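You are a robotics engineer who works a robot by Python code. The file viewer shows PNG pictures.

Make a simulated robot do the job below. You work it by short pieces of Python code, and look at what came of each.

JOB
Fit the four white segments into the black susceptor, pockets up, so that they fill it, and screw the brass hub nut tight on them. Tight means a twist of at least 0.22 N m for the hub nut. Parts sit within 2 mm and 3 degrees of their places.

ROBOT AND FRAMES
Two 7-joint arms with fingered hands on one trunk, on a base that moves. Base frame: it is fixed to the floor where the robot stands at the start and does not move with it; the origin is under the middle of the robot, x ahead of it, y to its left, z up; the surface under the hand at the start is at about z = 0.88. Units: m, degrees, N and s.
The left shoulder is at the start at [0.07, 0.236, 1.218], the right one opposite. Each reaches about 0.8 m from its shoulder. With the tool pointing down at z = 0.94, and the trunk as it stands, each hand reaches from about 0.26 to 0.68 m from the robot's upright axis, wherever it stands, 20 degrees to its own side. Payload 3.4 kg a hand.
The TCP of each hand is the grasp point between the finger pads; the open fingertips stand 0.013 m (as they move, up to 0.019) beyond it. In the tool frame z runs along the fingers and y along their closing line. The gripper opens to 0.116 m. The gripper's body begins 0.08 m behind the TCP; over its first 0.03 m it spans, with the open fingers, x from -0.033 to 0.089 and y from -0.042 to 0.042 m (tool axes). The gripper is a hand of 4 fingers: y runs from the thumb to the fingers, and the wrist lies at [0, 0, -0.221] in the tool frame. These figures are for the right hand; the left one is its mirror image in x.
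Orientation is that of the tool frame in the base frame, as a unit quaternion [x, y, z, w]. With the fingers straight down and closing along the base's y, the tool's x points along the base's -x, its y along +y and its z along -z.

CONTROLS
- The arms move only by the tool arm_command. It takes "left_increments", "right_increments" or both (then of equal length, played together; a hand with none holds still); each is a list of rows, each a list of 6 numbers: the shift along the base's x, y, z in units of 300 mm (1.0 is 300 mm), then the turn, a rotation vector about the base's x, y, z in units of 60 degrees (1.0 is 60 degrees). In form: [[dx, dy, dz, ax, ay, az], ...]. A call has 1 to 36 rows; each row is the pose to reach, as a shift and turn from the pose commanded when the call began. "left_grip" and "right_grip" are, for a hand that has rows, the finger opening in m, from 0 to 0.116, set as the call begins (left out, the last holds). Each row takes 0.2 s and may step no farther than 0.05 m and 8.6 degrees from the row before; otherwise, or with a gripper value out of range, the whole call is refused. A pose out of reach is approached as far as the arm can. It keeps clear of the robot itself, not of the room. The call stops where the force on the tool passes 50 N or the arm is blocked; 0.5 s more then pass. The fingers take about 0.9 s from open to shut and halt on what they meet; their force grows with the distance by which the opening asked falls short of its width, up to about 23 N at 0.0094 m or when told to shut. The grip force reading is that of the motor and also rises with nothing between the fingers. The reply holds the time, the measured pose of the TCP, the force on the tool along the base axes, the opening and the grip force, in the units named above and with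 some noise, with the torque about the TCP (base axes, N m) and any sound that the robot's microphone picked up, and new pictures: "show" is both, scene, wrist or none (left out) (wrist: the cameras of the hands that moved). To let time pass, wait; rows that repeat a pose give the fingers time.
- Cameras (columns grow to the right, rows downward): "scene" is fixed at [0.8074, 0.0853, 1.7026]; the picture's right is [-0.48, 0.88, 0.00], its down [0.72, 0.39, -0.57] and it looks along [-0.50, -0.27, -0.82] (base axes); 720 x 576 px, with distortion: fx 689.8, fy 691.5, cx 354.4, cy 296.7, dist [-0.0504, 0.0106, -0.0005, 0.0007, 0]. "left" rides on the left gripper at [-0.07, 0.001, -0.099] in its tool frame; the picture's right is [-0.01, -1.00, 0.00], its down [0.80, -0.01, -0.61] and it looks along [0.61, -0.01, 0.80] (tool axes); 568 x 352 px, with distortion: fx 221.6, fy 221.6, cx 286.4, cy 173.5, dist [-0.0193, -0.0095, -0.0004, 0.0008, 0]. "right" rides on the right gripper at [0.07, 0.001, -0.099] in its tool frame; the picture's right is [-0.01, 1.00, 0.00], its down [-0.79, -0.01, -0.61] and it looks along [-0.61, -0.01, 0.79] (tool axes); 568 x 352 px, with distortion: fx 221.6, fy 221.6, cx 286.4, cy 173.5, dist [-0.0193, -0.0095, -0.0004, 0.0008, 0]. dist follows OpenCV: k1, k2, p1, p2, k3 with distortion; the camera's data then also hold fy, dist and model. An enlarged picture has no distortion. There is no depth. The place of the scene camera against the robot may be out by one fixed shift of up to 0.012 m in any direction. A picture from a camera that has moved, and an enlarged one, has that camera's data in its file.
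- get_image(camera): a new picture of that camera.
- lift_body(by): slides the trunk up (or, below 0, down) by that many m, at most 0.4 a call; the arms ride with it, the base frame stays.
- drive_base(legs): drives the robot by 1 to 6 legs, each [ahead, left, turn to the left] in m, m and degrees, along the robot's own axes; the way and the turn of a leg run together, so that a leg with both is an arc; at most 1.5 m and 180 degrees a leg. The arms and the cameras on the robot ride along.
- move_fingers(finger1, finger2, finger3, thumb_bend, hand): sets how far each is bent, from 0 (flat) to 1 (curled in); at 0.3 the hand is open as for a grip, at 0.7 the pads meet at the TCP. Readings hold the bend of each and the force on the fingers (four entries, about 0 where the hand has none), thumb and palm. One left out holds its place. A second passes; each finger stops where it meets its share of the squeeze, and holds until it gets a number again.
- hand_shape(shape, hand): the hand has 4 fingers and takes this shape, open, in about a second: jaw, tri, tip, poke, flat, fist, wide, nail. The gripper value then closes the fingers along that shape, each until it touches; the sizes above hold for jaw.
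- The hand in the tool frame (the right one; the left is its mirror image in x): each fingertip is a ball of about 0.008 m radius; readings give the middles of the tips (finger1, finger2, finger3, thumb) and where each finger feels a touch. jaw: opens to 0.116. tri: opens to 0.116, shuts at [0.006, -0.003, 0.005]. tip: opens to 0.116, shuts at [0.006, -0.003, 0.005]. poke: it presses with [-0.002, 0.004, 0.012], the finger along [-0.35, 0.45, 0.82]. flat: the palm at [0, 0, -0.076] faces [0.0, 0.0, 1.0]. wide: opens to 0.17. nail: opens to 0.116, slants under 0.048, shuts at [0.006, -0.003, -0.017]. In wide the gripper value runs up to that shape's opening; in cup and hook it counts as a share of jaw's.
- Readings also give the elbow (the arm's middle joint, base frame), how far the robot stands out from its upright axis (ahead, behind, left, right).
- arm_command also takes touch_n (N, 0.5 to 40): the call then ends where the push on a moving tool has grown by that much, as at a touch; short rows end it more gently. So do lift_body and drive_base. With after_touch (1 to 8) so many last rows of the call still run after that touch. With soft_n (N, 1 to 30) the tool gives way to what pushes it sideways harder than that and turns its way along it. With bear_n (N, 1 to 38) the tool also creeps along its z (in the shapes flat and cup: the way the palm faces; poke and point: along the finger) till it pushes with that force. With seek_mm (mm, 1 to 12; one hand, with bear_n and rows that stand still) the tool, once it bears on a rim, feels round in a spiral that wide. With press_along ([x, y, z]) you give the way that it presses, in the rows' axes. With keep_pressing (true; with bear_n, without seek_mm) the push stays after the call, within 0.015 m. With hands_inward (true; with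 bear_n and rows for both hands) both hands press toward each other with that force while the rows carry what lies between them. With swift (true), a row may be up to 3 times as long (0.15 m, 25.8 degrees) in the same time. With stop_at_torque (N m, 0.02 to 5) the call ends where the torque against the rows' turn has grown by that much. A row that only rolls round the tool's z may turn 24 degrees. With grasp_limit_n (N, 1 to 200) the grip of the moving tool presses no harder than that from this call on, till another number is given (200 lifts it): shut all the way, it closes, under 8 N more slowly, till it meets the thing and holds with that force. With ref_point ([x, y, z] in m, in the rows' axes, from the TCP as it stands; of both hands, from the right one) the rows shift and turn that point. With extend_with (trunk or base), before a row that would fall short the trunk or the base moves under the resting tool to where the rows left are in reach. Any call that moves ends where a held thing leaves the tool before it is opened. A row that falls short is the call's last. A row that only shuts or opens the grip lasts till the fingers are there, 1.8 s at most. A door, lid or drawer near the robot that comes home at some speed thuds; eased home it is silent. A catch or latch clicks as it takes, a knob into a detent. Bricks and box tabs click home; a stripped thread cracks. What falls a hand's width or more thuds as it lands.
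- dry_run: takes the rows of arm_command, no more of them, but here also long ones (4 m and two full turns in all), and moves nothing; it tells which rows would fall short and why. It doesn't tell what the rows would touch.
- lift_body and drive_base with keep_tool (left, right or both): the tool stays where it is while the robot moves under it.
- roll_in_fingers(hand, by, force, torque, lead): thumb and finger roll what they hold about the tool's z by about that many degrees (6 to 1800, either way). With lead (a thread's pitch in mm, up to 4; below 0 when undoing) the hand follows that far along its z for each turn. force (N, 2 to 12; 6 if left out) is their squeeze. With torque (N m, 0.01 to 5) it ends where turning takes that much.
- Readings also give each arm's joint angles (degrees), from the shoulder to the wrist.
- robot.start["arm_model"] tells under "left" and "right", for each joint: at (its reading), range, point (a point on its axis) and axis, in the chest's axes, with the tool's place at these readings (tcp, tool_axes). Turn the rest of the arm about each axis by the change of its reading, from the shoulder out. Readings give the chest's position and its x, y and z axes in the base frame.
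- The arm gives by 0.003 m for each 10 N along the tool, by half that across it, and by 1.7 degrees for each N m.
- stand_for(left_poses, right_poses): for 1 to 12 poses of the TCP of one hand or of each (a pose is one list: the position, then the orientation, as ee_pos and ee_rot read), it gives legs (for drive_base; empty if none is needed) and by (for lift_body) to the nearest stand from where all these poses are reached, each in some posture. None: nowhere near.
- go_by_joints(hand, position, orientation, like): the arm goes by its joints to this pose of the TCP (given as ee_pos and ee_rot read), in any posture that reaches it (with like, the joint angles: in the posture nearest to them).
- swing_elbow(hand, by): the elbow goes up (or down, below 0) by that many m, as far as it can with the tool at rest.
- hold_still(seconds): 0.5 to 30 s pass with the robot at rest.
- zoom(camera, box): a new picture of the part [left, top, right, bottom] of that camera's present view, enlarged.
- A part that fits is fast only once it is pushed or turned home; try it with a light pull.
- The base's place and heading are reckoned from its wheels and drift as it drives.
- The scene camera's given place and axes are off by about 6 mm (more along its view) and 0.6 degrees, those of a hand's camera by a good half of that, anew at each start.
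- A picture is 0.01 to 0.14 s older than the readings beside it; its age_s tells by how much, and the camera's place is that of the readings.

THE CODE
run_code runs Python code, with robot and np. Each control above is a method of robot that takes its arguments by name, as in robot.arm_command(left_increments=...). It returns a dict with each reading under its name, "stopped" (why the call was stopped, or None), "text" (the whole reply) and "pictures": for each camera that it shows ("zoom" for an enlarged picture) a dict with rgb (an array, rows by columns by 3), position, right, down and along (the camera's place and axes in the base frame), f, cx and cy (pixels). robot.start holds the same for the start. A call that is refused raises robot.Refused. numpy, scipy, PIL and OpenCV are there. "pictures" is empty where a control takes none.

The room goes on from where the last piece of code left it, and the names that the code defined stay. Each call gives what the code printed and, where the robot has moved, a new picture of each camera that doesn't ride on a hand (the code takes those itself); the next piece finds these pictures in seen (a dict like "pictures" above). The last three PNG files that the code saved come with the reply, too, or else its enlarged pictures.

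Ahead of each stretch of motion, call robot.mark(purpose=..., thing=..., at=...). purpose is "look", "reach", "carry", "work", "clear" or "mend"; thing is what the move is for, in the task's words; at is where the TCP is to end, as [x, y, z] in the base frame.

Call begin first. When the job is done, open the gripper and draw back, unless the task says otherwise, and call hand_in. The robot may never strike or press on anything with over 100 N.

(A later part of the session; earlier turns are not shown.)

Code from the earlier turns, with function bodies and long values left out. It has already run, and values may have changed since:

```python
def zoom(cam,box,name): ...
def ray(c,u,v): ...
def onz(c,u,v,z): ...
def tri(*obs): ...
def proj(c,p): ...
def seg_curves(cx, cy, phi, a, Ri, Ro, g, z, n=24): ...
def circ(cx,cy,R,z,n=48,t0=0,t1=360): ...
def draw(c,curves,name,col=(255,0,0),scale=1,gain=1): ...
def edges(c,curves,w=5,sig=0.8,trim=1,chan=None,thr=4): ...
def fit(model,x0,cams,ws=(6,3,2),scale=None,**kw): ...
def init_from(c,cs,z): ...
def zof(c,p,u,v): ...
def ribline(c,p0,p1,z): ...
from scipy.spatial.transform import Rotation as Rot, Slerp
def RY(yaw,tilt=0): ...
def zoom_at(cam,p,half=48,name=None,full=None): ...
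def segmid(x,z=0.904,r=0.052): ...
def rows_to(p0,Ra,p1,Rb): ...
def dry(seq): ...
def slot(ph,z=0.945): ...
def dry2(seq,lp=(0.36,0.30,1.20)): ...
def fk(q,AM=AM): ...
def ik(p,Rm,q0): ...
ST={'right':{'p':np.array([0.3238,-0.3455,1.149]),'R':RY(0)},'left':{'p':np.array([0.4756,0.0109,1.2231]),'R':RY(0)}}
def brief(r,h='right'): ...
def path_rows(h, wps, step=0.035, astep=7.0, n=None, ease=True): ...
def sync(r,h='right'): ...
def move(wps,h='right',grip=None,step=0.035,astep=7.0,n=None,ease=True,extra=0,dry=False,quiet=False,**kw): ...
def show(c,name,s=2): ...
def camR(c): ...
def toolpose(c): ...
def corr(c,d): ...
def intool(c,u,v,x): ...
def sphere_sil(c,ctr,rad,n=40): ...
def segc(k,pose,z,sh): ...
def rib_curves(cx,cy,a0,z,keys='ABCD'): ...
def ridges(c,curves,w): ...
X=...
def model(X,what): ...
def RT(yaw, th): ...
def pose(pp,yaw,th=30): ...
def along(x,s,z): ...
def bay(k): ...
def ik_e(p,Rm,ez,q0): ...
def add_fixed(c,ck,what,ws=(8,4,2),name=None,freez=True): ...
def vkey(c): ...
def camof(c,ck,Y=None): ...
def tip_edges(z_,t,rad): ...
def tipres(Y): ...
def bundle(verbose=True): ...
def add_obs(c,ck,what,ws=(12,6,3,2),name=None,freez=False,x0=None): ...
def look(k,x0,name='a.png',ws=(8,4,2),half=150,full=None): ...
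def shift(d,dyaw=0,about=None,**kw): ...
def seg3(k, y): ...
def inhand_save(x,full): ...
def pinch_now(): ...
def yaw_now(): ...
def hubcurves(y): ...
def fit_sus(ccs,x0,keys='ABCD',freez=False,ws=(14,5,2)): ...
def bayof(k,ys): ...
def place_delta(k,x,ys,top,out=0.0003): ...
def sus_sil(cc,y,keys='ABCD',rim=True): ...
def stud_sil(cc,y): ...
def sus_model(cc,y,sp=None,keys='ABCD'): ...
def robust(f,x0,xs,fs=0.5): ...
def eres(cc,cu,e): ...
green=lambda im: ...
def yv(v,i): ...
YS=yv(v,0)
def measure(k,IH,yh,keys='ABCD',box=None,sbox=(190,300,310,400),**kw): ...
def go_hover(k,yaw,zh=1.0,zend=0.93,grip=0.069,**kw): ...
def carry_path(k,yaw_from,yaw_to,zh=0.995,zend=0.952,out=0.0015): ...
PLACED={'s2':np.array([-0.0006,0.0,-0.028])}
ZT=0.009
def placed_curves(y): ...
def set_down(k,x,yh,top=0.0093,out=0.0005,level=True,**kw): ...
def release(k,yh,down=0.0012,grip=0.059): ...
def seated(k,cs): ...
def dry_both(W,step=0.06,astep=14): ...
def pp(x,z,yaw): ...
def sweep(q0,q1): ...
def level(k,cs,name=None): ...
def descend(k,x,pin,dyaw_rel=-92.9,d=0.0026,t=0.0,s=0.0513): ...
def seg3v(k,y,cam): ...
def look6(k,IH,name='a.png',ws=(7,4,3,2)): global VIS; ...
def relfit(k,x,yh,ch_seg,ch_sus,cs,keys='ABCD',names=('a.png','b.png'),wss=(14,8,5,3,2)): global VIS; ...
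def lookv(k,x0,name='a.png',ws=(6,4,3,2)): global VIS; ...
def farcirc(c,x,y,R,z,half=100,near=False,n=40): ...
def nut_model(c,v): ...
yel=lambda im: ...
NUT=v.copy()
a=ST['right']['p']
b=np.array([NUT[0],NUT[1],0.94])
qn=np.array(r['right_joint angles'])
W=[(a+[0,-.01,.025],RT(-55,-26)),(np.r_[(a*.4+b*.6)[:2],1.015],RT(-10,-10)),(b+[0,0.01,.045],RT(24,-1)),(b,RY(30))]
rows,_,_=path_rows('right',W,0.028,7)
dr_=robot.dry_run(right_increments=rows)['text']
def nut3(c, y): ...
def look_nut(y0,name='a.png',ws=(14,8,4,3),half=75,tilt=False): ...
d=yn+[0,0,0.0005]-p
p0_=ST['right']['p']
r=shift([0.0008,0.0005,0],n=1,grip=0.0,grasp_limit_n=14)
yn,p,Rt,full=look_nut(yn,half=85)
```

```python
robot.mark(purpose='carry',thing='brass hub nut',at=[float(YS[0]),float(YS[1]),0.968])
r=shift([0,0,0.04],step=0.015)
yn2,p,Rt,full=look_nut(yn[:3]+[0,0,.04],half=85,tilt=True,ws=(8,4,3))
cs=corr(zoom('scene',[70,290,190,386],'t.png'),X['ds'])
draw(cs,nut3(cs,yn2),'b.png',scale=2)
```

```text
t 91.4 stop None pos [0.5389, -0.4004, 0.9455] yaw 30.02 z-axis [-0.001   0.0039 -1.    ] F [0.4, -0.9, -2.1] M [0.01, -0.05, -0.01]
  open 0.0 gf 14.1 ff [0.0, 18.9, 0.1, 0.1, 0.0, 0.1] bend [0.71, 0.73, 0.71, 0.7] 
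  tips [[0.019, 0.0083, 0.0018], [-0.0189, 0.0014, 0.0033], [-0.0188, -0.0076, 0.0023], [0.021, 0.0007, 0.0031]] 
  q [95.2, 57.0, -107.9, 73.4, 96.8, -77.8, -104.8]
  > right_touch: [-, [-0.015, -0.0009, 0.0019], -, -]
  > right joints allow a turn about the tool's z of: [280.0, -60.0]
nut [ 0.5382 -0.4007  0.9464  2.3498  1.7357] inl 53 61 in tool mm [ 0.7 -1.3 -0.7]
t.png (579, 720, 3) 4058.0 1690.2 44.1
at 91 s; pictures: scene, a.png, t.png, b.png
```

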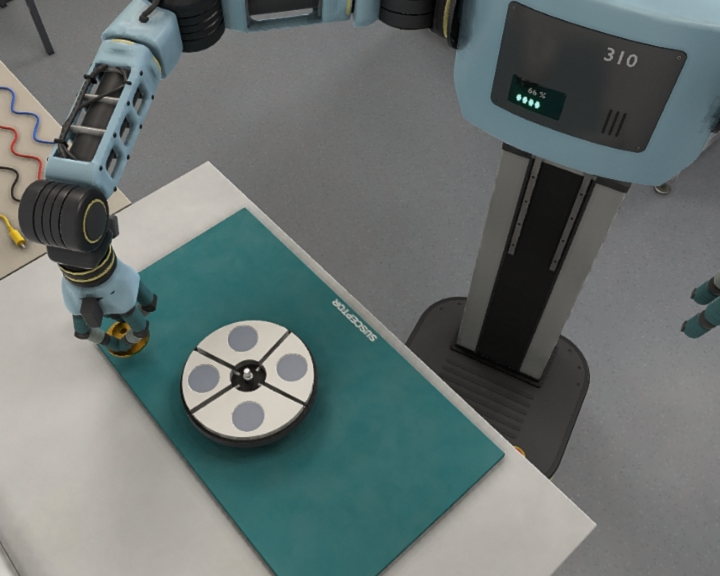

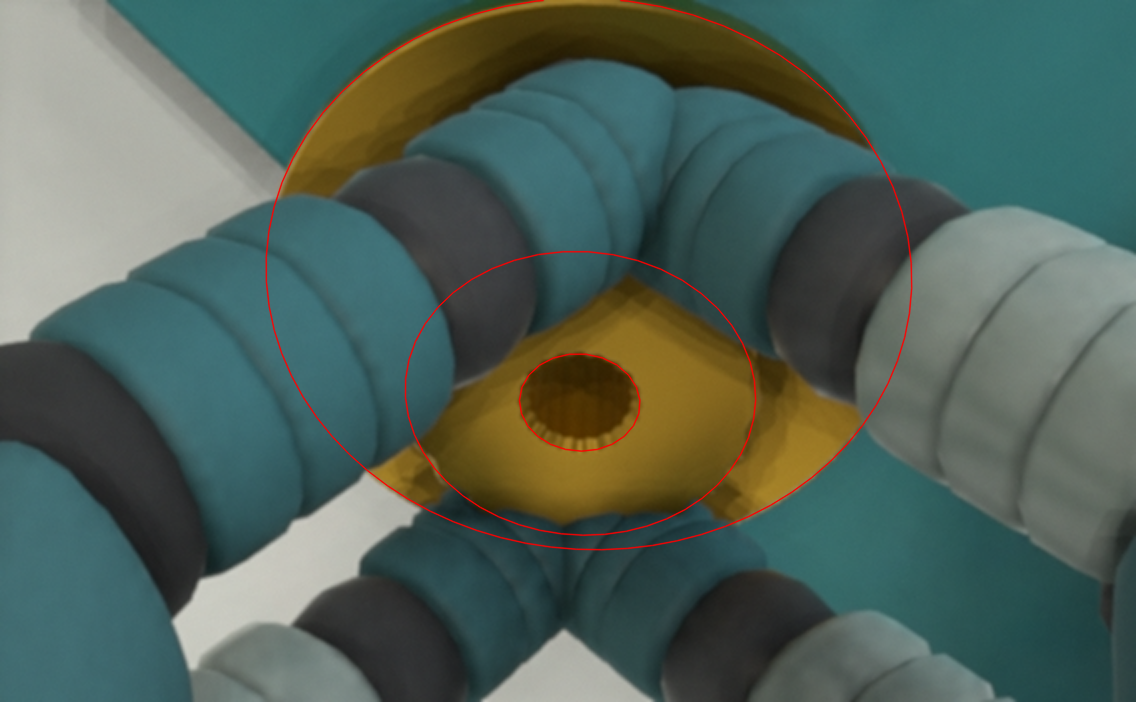

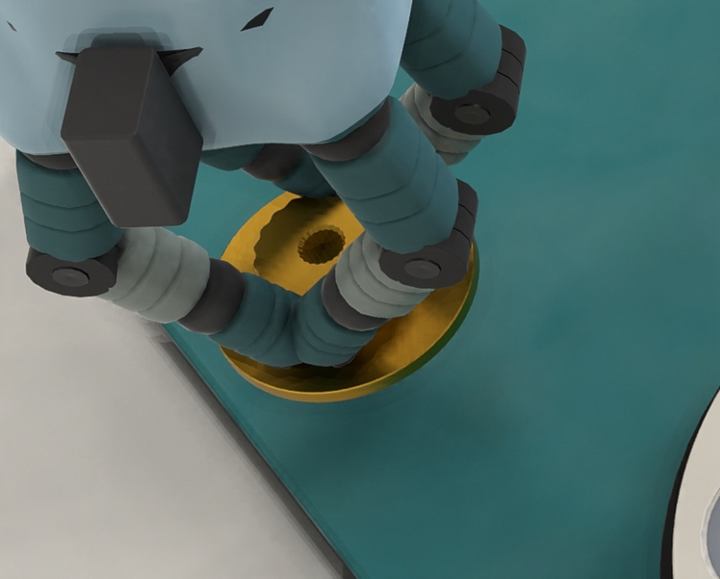

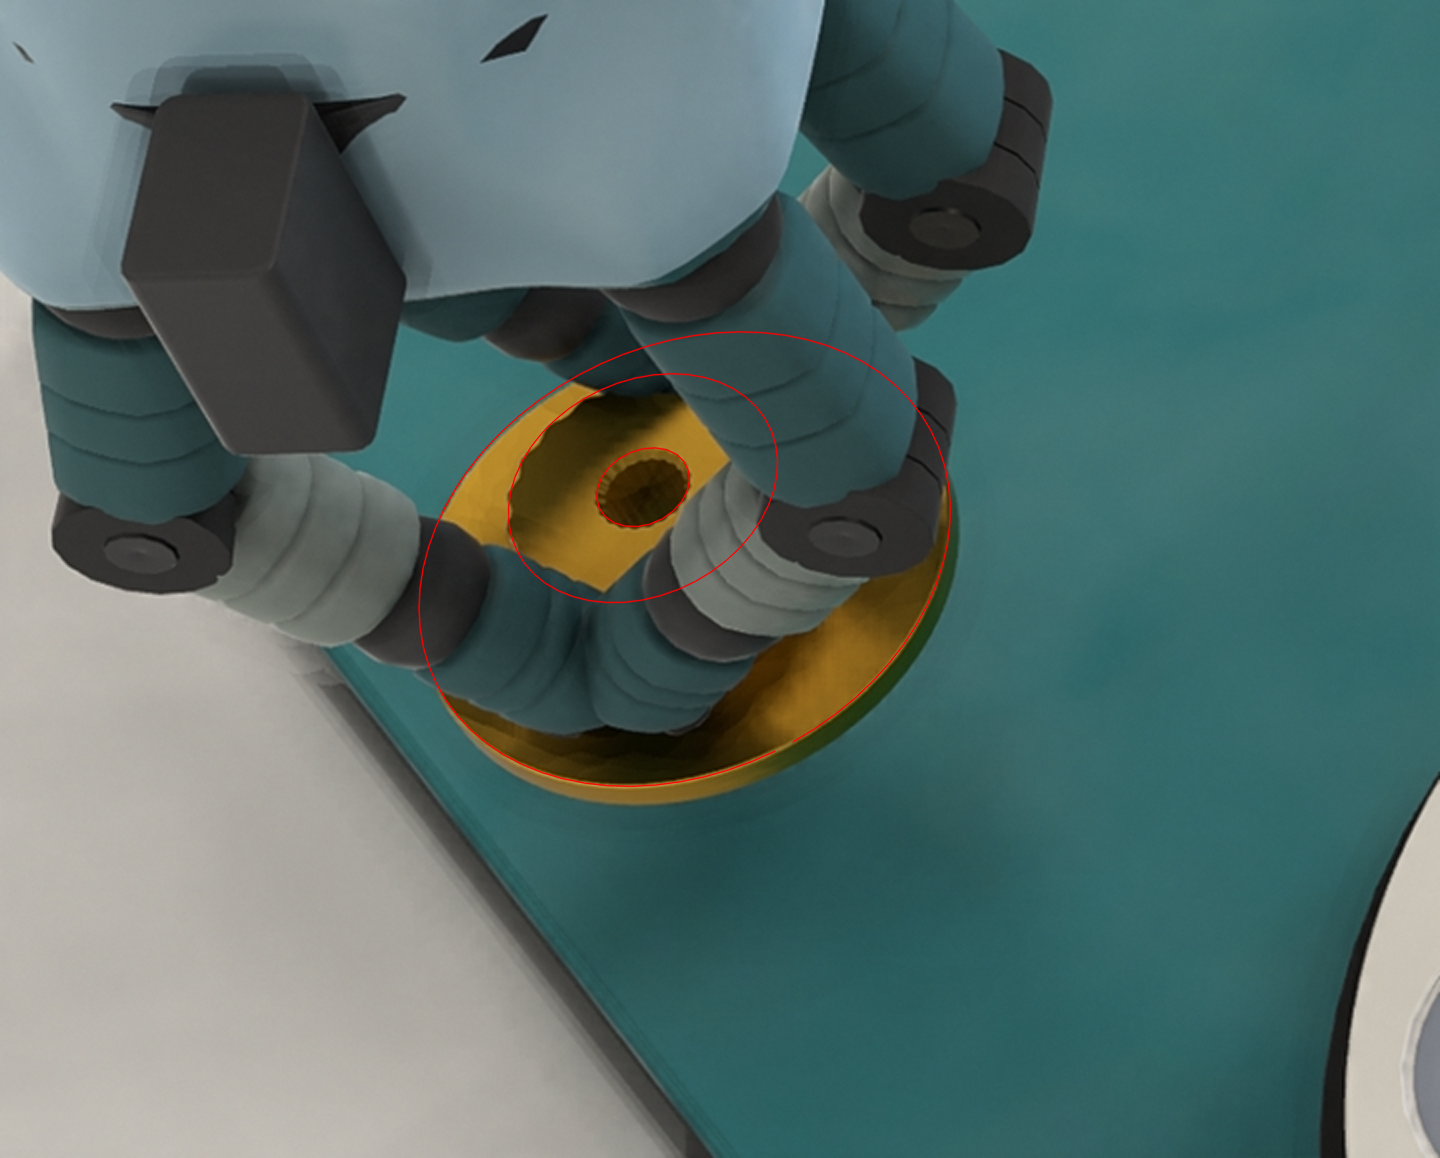

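```python
def nut_inhand(y,p,Rt):
    ax=Rot.from_rotvec(np.radians([y[3],y[4],0])).as_matrix()[:,2];return Rt.T@(y[:3]-p),Rt.T@ax
NH=nut_inhand(yn2,p,Rt);print(NH)
def nut_pose(top,yaw,NH):
    Rm=RY(yaw);ax=Rm@NH[1];rv=np.cross(ax,[0,0,1]);Rm=Rot.from_rotvec(rv).as_matrix()@Rm
    return np.array(top)-Rm@NH[0],Rm
a=ST['right']['p'];top=np.array([YS[0]+.0005,YS[1]-.0005,0.978]);pe,Re=nut_pose(top,112,NH)
W=[(a*.85+pe*.15+[0,0,.04],RY(40)),(np.r_[(a*.5+pe*.5)[:2],1.005],RY(70)),(pe+[0,-.01,.022],nut_pose(top,106,NH)[1]),(pe,Re)]
rows,_,_=path_rows('right',W,0.022,6.5);dr_=robot.dry_run(right_increments=rows)['text'];print(len(rows),dr_)
if dr_.startswith('every'):
    r=move(W,step=0.022,astep=6.5)
    full=robot.get_image(camera='right')['pictures']['right'];p,Rt=toolpose(full);show(full,'c.png')
    yn2,p,Rt,full=look_nut(p+Rt@NH[0],half=85,tilt=True,ws=(8,4,3))
    cs=corr(zoom('scene',[175,310,325,455],'b.png'),X['ds'])
```

```text
(array([ 0.0007, -0.0013, -0.0007]), array([-0.0034, -0.0458, -0.9989]))
17 every row is in reach
right fingertips at the last pose, as now bent (base frame): [[0.514, -0.248, 0.975], [0.506, -0.21, 0.974], [0.513, -0.207, 0.976], [0.522, -0.247, 0.974]]
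t 95.4 stop None pos [0.5136, -0.2266, 0.9763] yaw -247.83 z-axis [ 0.0372  0.0231 -0.999 ] F [1.2, -0.1, -1.7] M [-0.03, 0.04, -0.02]
  open 0.0 gf 14.1 ff [0.1, 18.4, 0.0, 0.0, 0.1, 0.1] bend [0.71, 0.74, 0.71, 0.7] 
  tips [[0.0187, 0.0079, 0.0032], [-0.0189, 0.0014, 0.0033], [-0.0195, -0.0073, 0.0032], [0.021, 0.0007, 0.0031]] 
  q [98.7, 49.1, -104.5, 95.1, 94.3, -79.2, -157.0]
  > right_touch: [-, [-0.0153, -0.0012, 0.0021], -, -]
  > right joints allow a turn about the tool's z of: [330.0, -10.0]
nut [ 0.5144 -0.2294  0.9776  0.1254  0.5414] inl 61 66 in tool mm [ 0.8 -1.4 -0.8]
b.png (579, 720, 3) 2738.5 777.0 -52.8
at 95 s; pictures: scene, c.png, a.png, b.png
```

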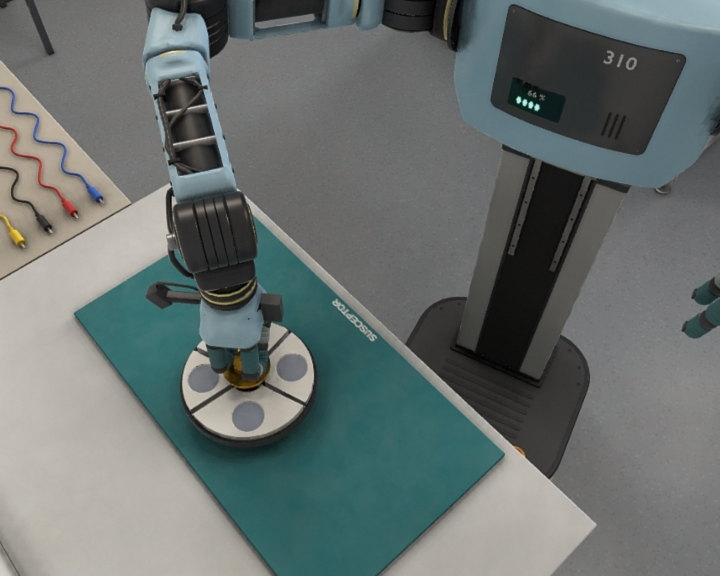

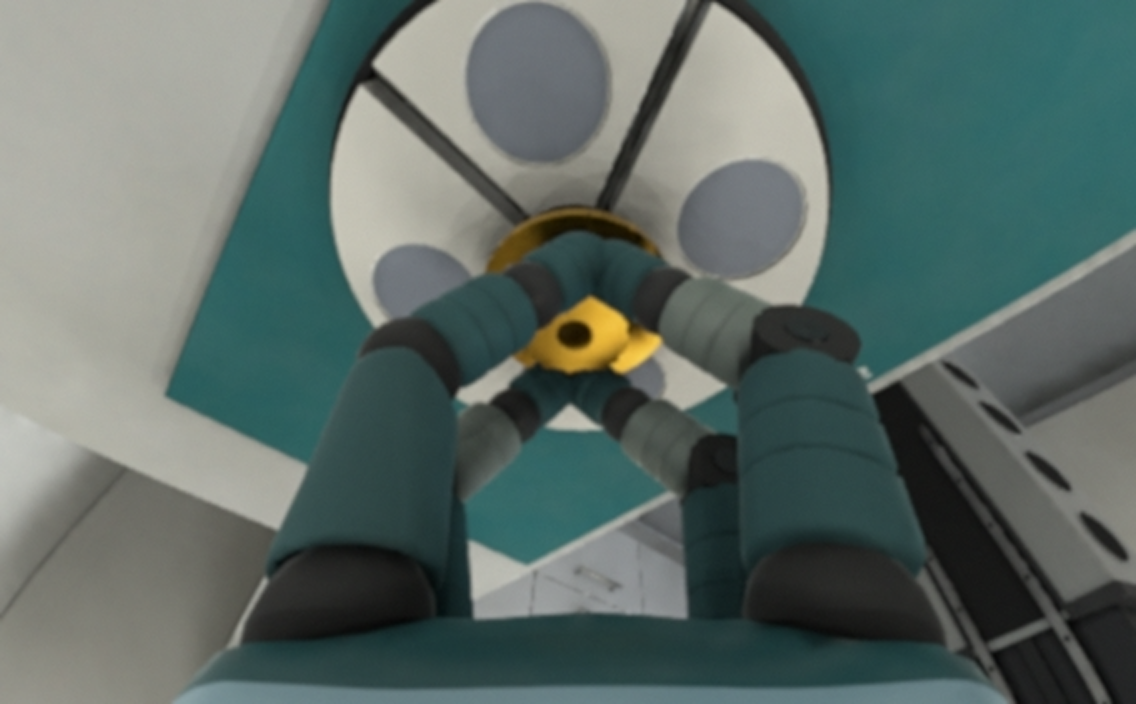

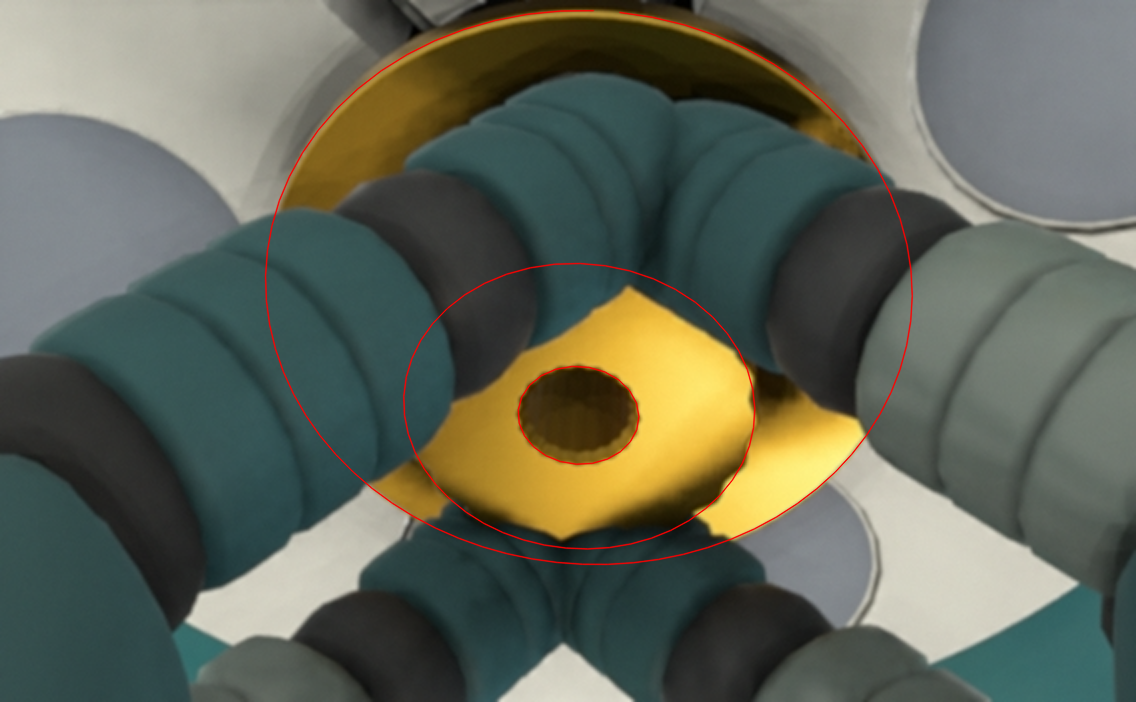

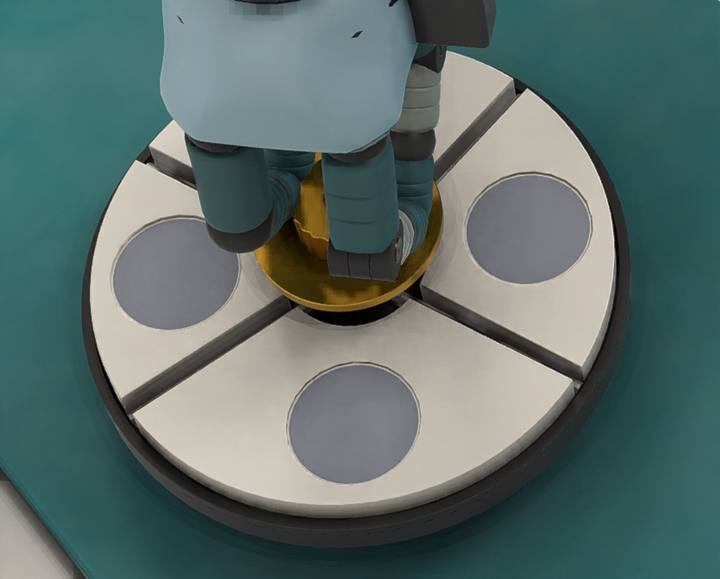

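```python
def placed_all(y):
    cu=placed_curves(y)
    for k,o in PLACED.items(): cu.append(circ(*along(bayof(k,y)+o,0.0543,0)[:2],0.01915,y[3]+ZT-0.0005,n=40))
    return cu
def nut_rel(yn,yh,wss=(14,8,4,2),sbox=(185,320,305,416),tilt=True):
    full=robot.get_image(camera='right')['pictures']['right']
    ch=corr(robot.zoom(camera='right',box=[140,0,440,186])['pictures']['zoom'],X['dr'])
    cn=corr(zoom_at('right',np.array(yn[:3])-[0,0,.008],85,None,full),X['dr'])
    cs=corr(robot.zoom(camera='scene',box=list(sbox))['pictures']['zoom'],X['ds'])
    v=np.r_[yn,yh,YS[:3]];v0=v.copy();sg=np.r_[[.001,.001,.001,1,1],[.003,.003,.5,.001],[.0005,.0005,.2]]
    ych=lambda im:im[...,0]-0.6*im[...,2]
    def nsc(v):
        y=v[:5].copy();y[:2]+=v[9:11]-v[5:7];y[2]+=YS[3]-v[8]
        ctr=y[:3];Rm=Rot.from_rotvec(np.radians([y[3],y[4],0])).as_matrix()
        return nut3(cs,y)+[(farcirc(cs,y[0],y[1],.029,y[2]-.0172,80,True)-ctr)@Rm.T+ctr]
    def models(v): return [(cn,nut3(cn,v[:5])),(ch,placed_all(v[5:9])),(cs,nsc(v)),(cs,placed_all(np.r_[v[9:12],YS[3]]))]
    for it,w in enumerate(list(wss)+[5,3,2]):
        m=models(v);first=it<len(wss)
        E=[edges(*m[0],w=3,chan=ych,thr=2),edges(*m[1],w=w if first else 2),[] if first else edges(*m[2],w=w,thr=3),edges(*m[3],w=2.5)]
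        s=robust(lambda v:np.concatenate([eres(c,cu,e) for (c,cu),e in zip(models(v),E)]+[(v-v0)/sg*.5]),v,sg,fs=max(.6,w/4) if first else .6);v=s.x
        if it==len(wss)-1: print('hand only: offset',np.round(1000*(v[:2]-v[5:7]),1),'top over ref %.1f'%(1000*(v[2]-v[8])))
    m=models(v);print('both: offset',np.round(1000*(v[:2]-v[5:7]),1),'top over ref %.1f'%(1000*(v[2]-v[8])),'tilt',v[3:5],'sus',v[5:9],[(int((np.abs(eres(c,cu,e))<.7).sum()),len(e)) for (c,cu),e in zip(m,E)])
    draw(ch,m[1][1]+m[0][1],'a.png',scale=2);draw(cs,m[2][1]+m[3][1],'b.png',scale=2)
    return v[:5],v[5:9],ch
yn2,yh,ch=nut_rel(yn2,YS+[.0005,-.001,0.1,.0005])
for k in ('s2','s3','s4'):
    b=bayof(k,yh)+PLACED[k];x0=np.r_[b,yh[3]+ZT,0,0];VIS={};x=x0.copy();sg=np.array([.001,.001,1,.002,2,2])
    mk=lambda v:seg3(k,v)+seg3v(k,v,ch)[-1:]
    for w in (3,2):
        e=edges(ch,mk(x),w=w);x=robust(lambda v:np.r_[eres(ch,mk(v),e),(v-x0)/sg*.5],x,sg).x
    print(k,np.round((x-x0)*[1000,1000,1,1000,1,1],2))
```

```text
hand only: offset [-1.7 -0.6] top over ref 46.9
both: offset [-1.7 -0.5] top over ref 46.5 tilt [0.2587 0.6584] sus [  0.5161  -0.2288 -90.6619   0.9308] [(48, 67), (163, 207), (31, 56), (144, 208)]
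s2 [ 0.12 -0.14 -0.19 -0.35 -0.27 -0.49]
s3 [-0.09  0.24 -0.13  0.3   0.01 -1.21]
s4 [-0.08 -0.18 -0.04  0.3  -0.11  0.06]
at 95 s; pictures: a.png, b.png
```

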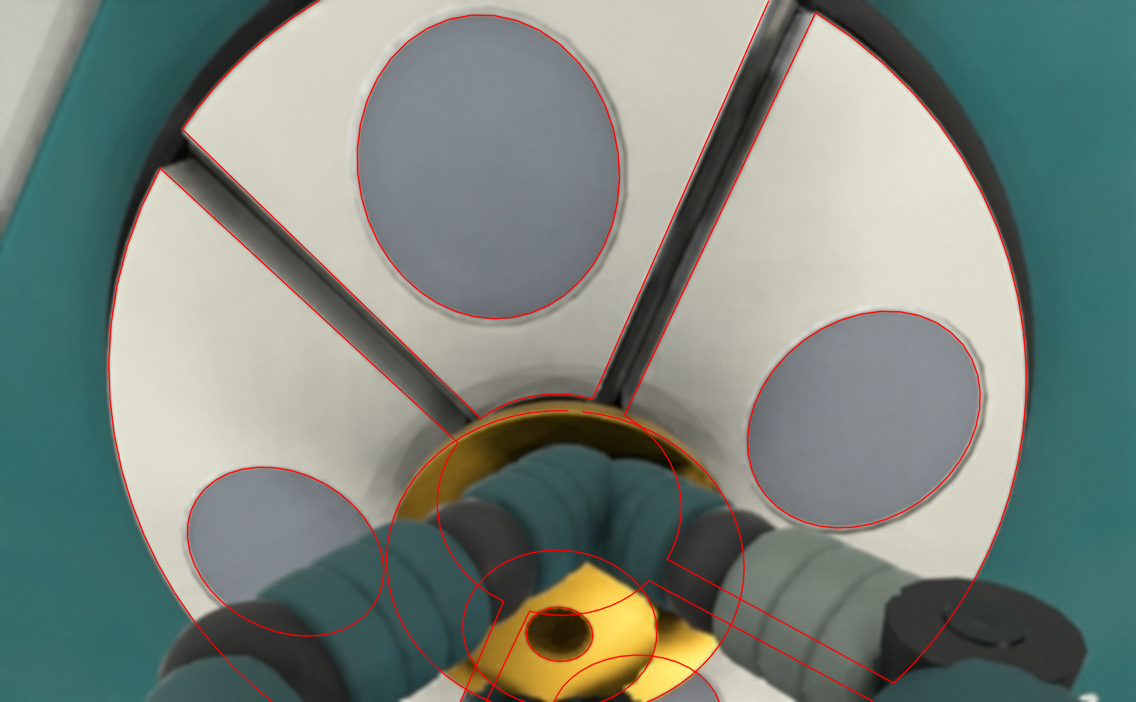

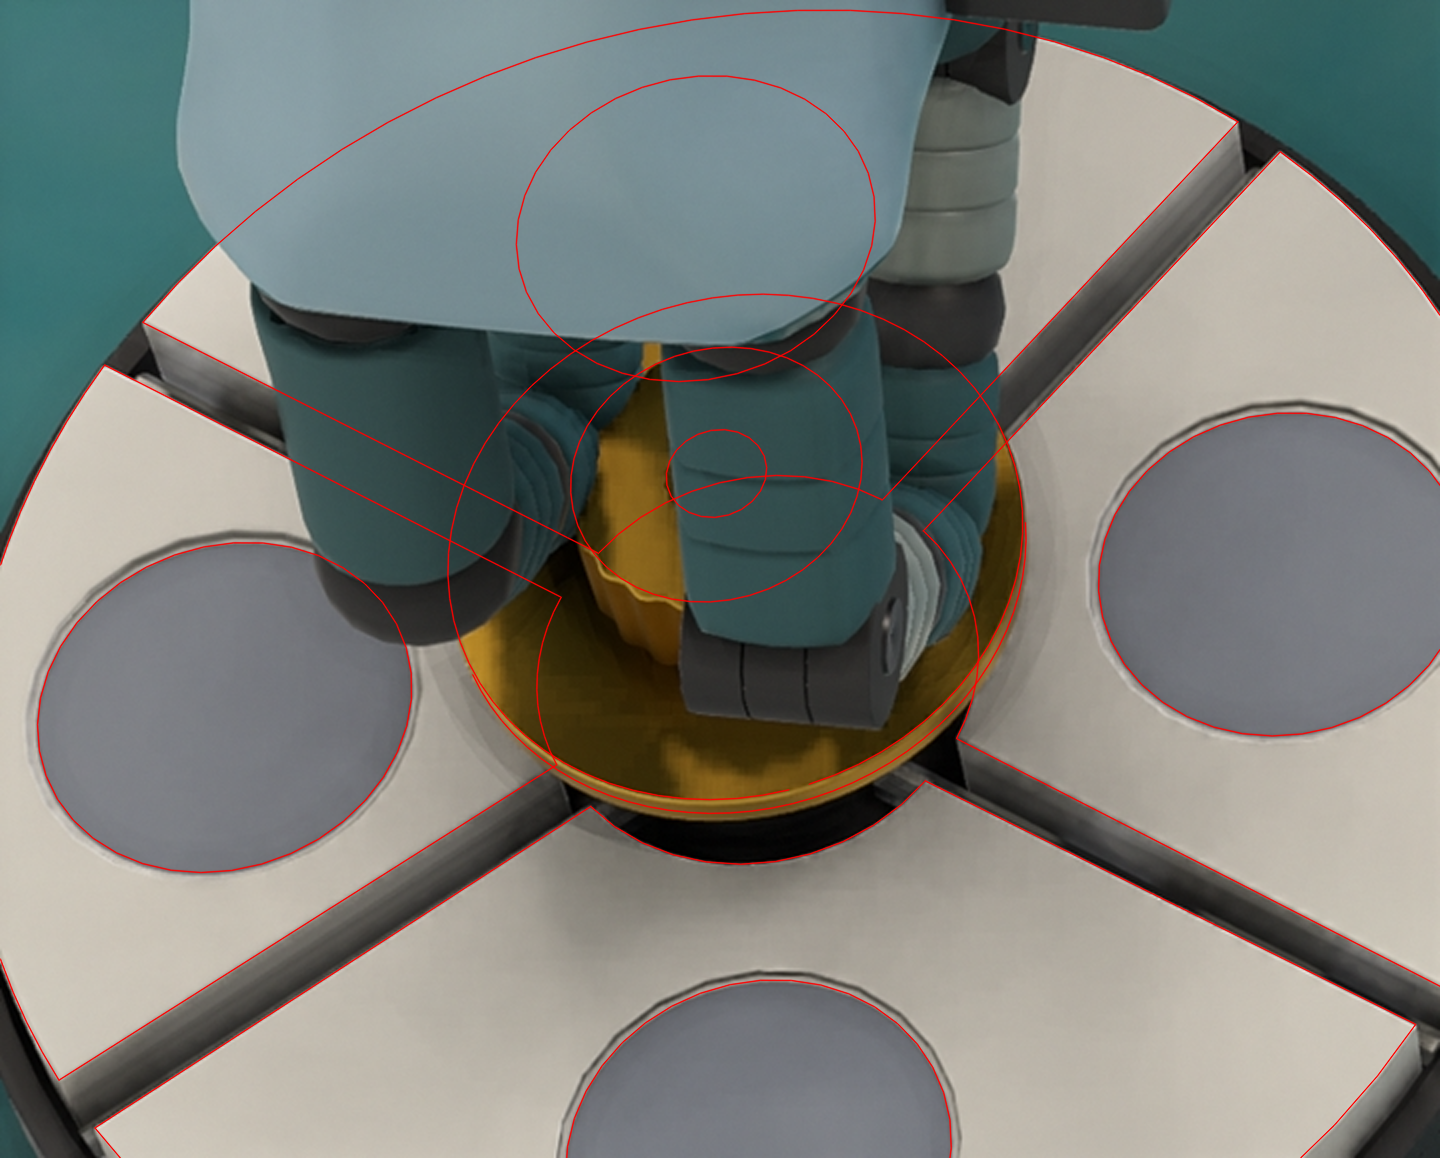

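```python
p=ST['right']['p'];Rm=ST['right']['R']
r=move([(p+[.0018,.0004,-.003],Rm),(p+[.0018,.0004,-.0185],Rm)],step=0.0025,ease=False,touch_n=3)
full=robot.get_image(camera='right')['pictures']['right'];p,Rt=toolpose(full)
yn2,p,Rt,full=look_nut(p+Rt@NH[0],half=85,tilt=True,ws=(8,4,3),name=None)
yn2,yh,ch=nut_rel(yn2,yh)
```

```text
(resynced position)
t 97.8 stop stopped in row 8 (right hand): the force on the tool changed by as much as was asked; the commanded pose now lies on the row's line, as far along as the tool got pos [0.5156, -0.2273, 0.9628] yaw -247.99 z-axis [ 0.0367  0.0187 -0.9992] F [0.0, -2.1, -1.0] M [-0.03, -0.01, 0.01]
  open 0.0 gf 14.0 ff [0.0, 0.0, 0.0, 0.0, 0.1, 0.0] bend [0.71, 0.74, 0.71, 0.7] 
  tips [[0.0187, 0.0079, 0.0032], [-0.0189, 0.0014, 0.0033], [-0.0195, -0.0073, 0.0032], [0.0216, 0.0014, 0.0022]] 
  q [97.0, 48.6, -104.7, 94.4, 93.1, -77.8, -156.9]
  > right joints allow a turn about the tool's z of: [330.0, -10.0]
  > stopped in row 8 (right hand): the force on the tool changed by as much as was asked; the commanded pose now lies on the row's line, as far along as the tool got
nut [ 0.5155 -0.2283  0.9628 -0.6528 -0.1789] inl 60 64 in tool mm [ 0.7 -1.3 -1. ]
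hand only: offset [-0.1 -0.3] top over ref 32.8
both: offset [-0.2 -0.1] top over ref 32.5 tilt [-0.5763 -0.0931] sus [  0.5157  -0.228  -90.6971   0.93  ] [(47, 64), (146, 186), (27, 57), (116, 178)]
at 98 s; pictures: scene, a.png, b.png
```

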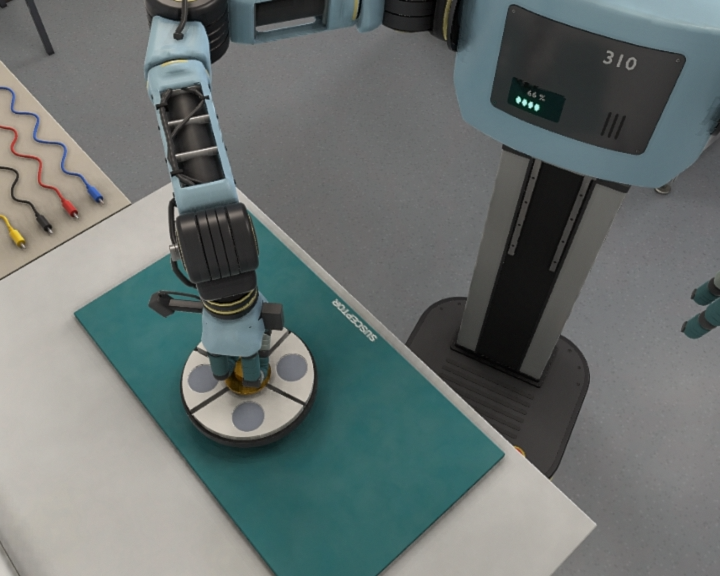

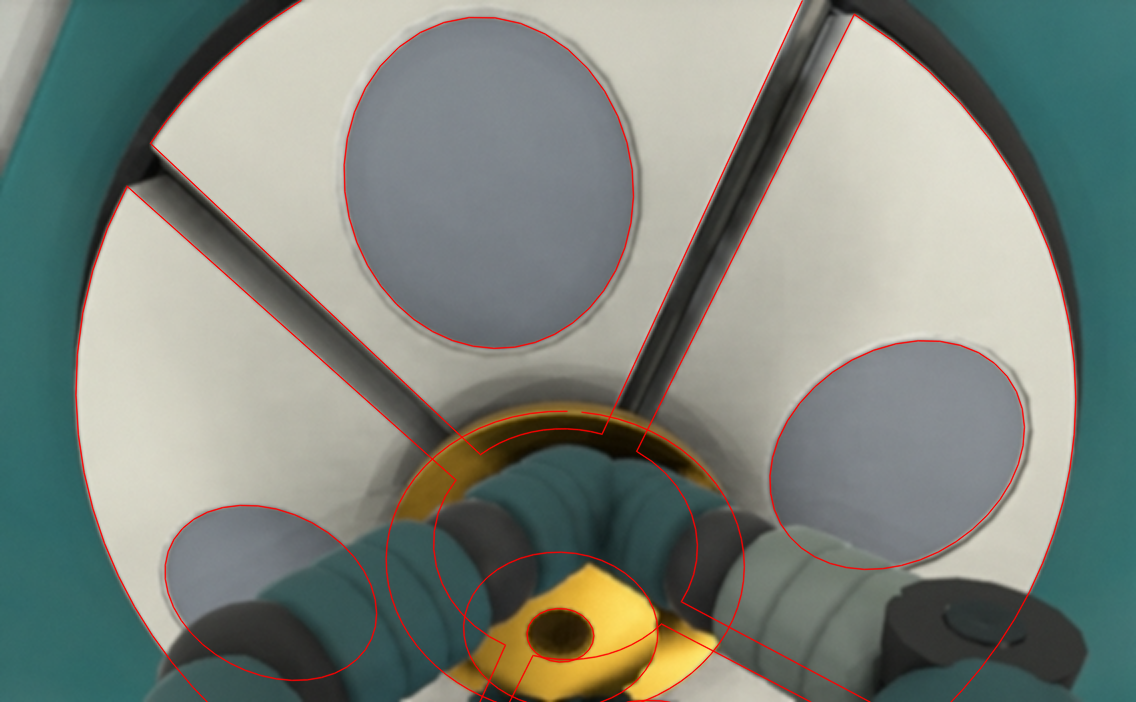

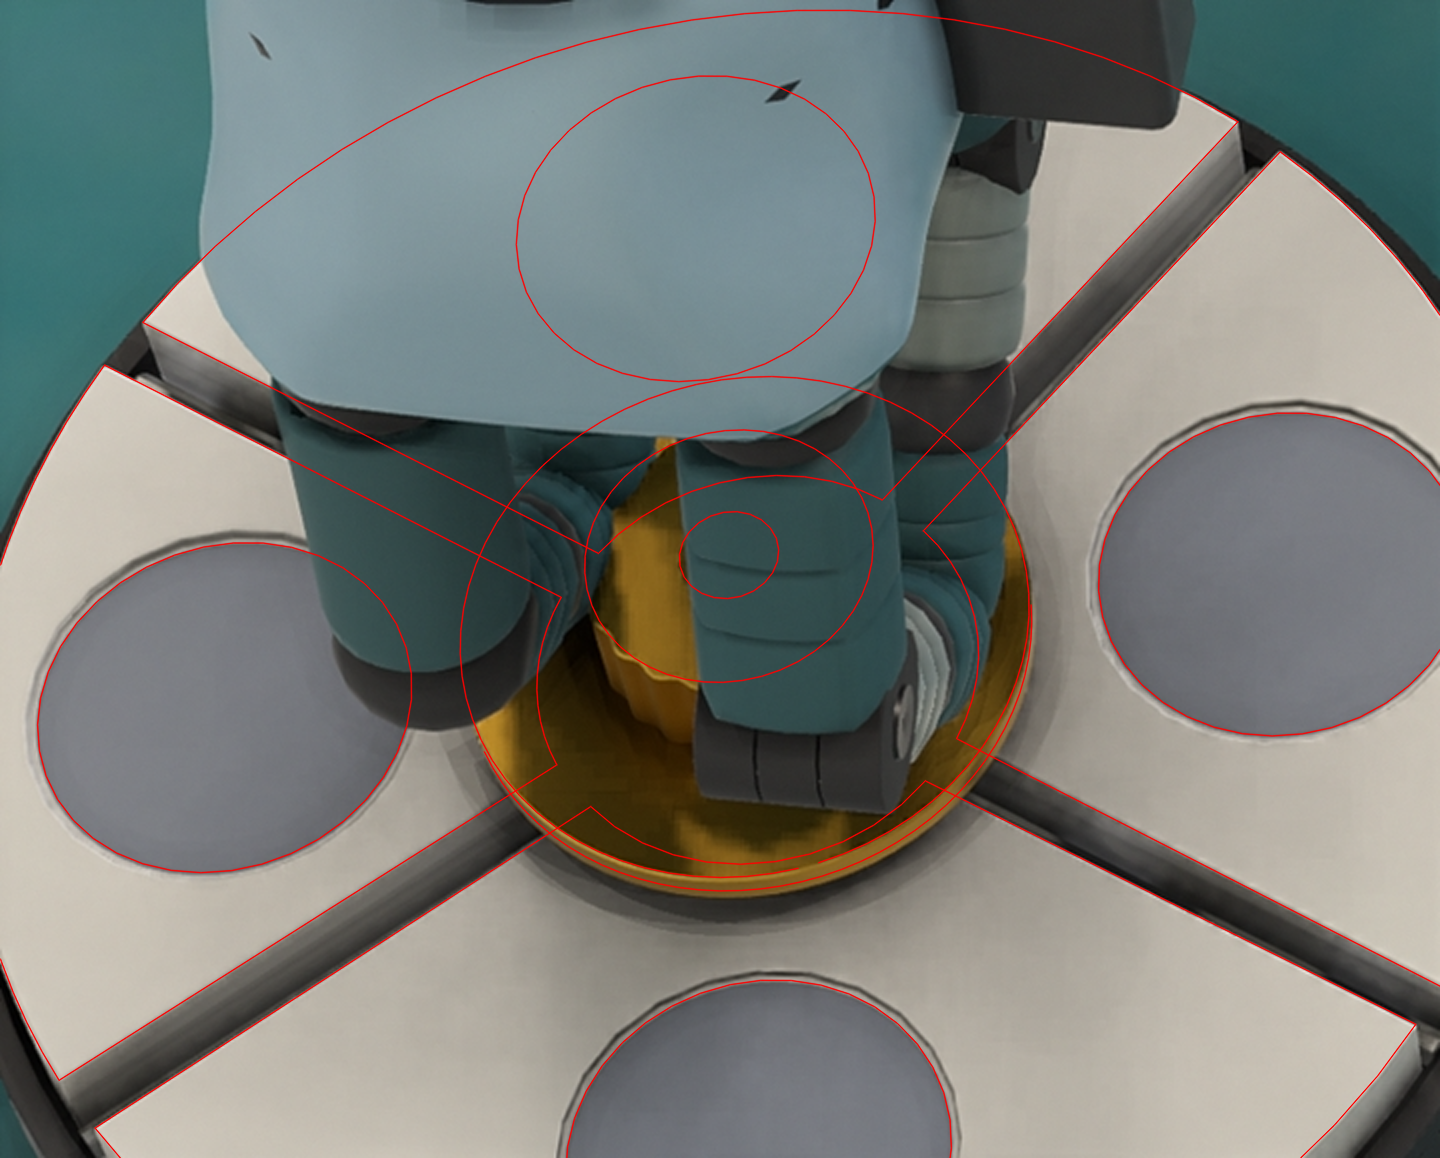

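```python
sync(r)
ref=ST['right']['R']@np.array([0.0007,-0.0013,-0.001])
robot.mark(purpose='work',thing='brass hub nut',at=[float(v) for v in ST['right']['p']-[0,0,.0055]])
rows=[[0,0,0,0,0,-8.5*i/60] for i in range(1,37)]
r=robot.arm_command(right_increments=rows,ref_point=[float(v) for v in ref],bear_n=3,press_along=[0,0,-1],stop_at_torque=0.15)
brief(r);sync(r)
full=robot.get_image(camera='right')['pictures']['right'];p,Rt=toolpose(full)
yn2,p,Rt,full=look_nut(p+Rt@NH[0],half=85,tilt=True,ws=(8,4,3),name='c.png')
yn2,yh,ch=nut_rel(yn2,yh)
```

```text
t 105.7 stop None pos [0.5154, -0.2285, 0.9619] yaw -193.91 z-axis [ 0.0073  0.0434 -0.999 ] F [2.3, -1.6, 3.1] M [0.0, 0.09, 0.0]
  open 0.0 gf 14.3 ff [16.9, 0.0, 0.1, 0.1, 0.1, 0.1] bend [0.71, 0.74, 0.7, 0.7] 
  tips [[0.0181, 0.0077, 0.0024], [-0.0189, -0.001, 0.0025], [-0.0192, -0.0089, 0.0028], [0.0214, 0.0008, 0.0019]] 
  q [85.8, 49.1, -90.1, 92.1, 88.6, -84.7, 146.9]
  > right_touch: [[0.017, 0.0044, 0.0027], -, -, -]
  > right joints allow a turn about the tool's z of: [20.0, -310.0]
nut [ 0.5148 -0.23    0.9613  0.246  -0.4651] inl 59 65 in tool mm [-0.4 -0.8  0.6]
hand only: offset [-0.9  0.2] top over ref 30.5
both: offset [-0.5  0. ] top over ref 31.1 tilt [ 0.1394 -0.5468] sus [  0.5157  -0.2302 -90.7917   0.9307] [(35, 72), (146, 176), (39, 67), (111, 173)]
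at 106 s; pictures: scene, c.png, a.png, b.png
```

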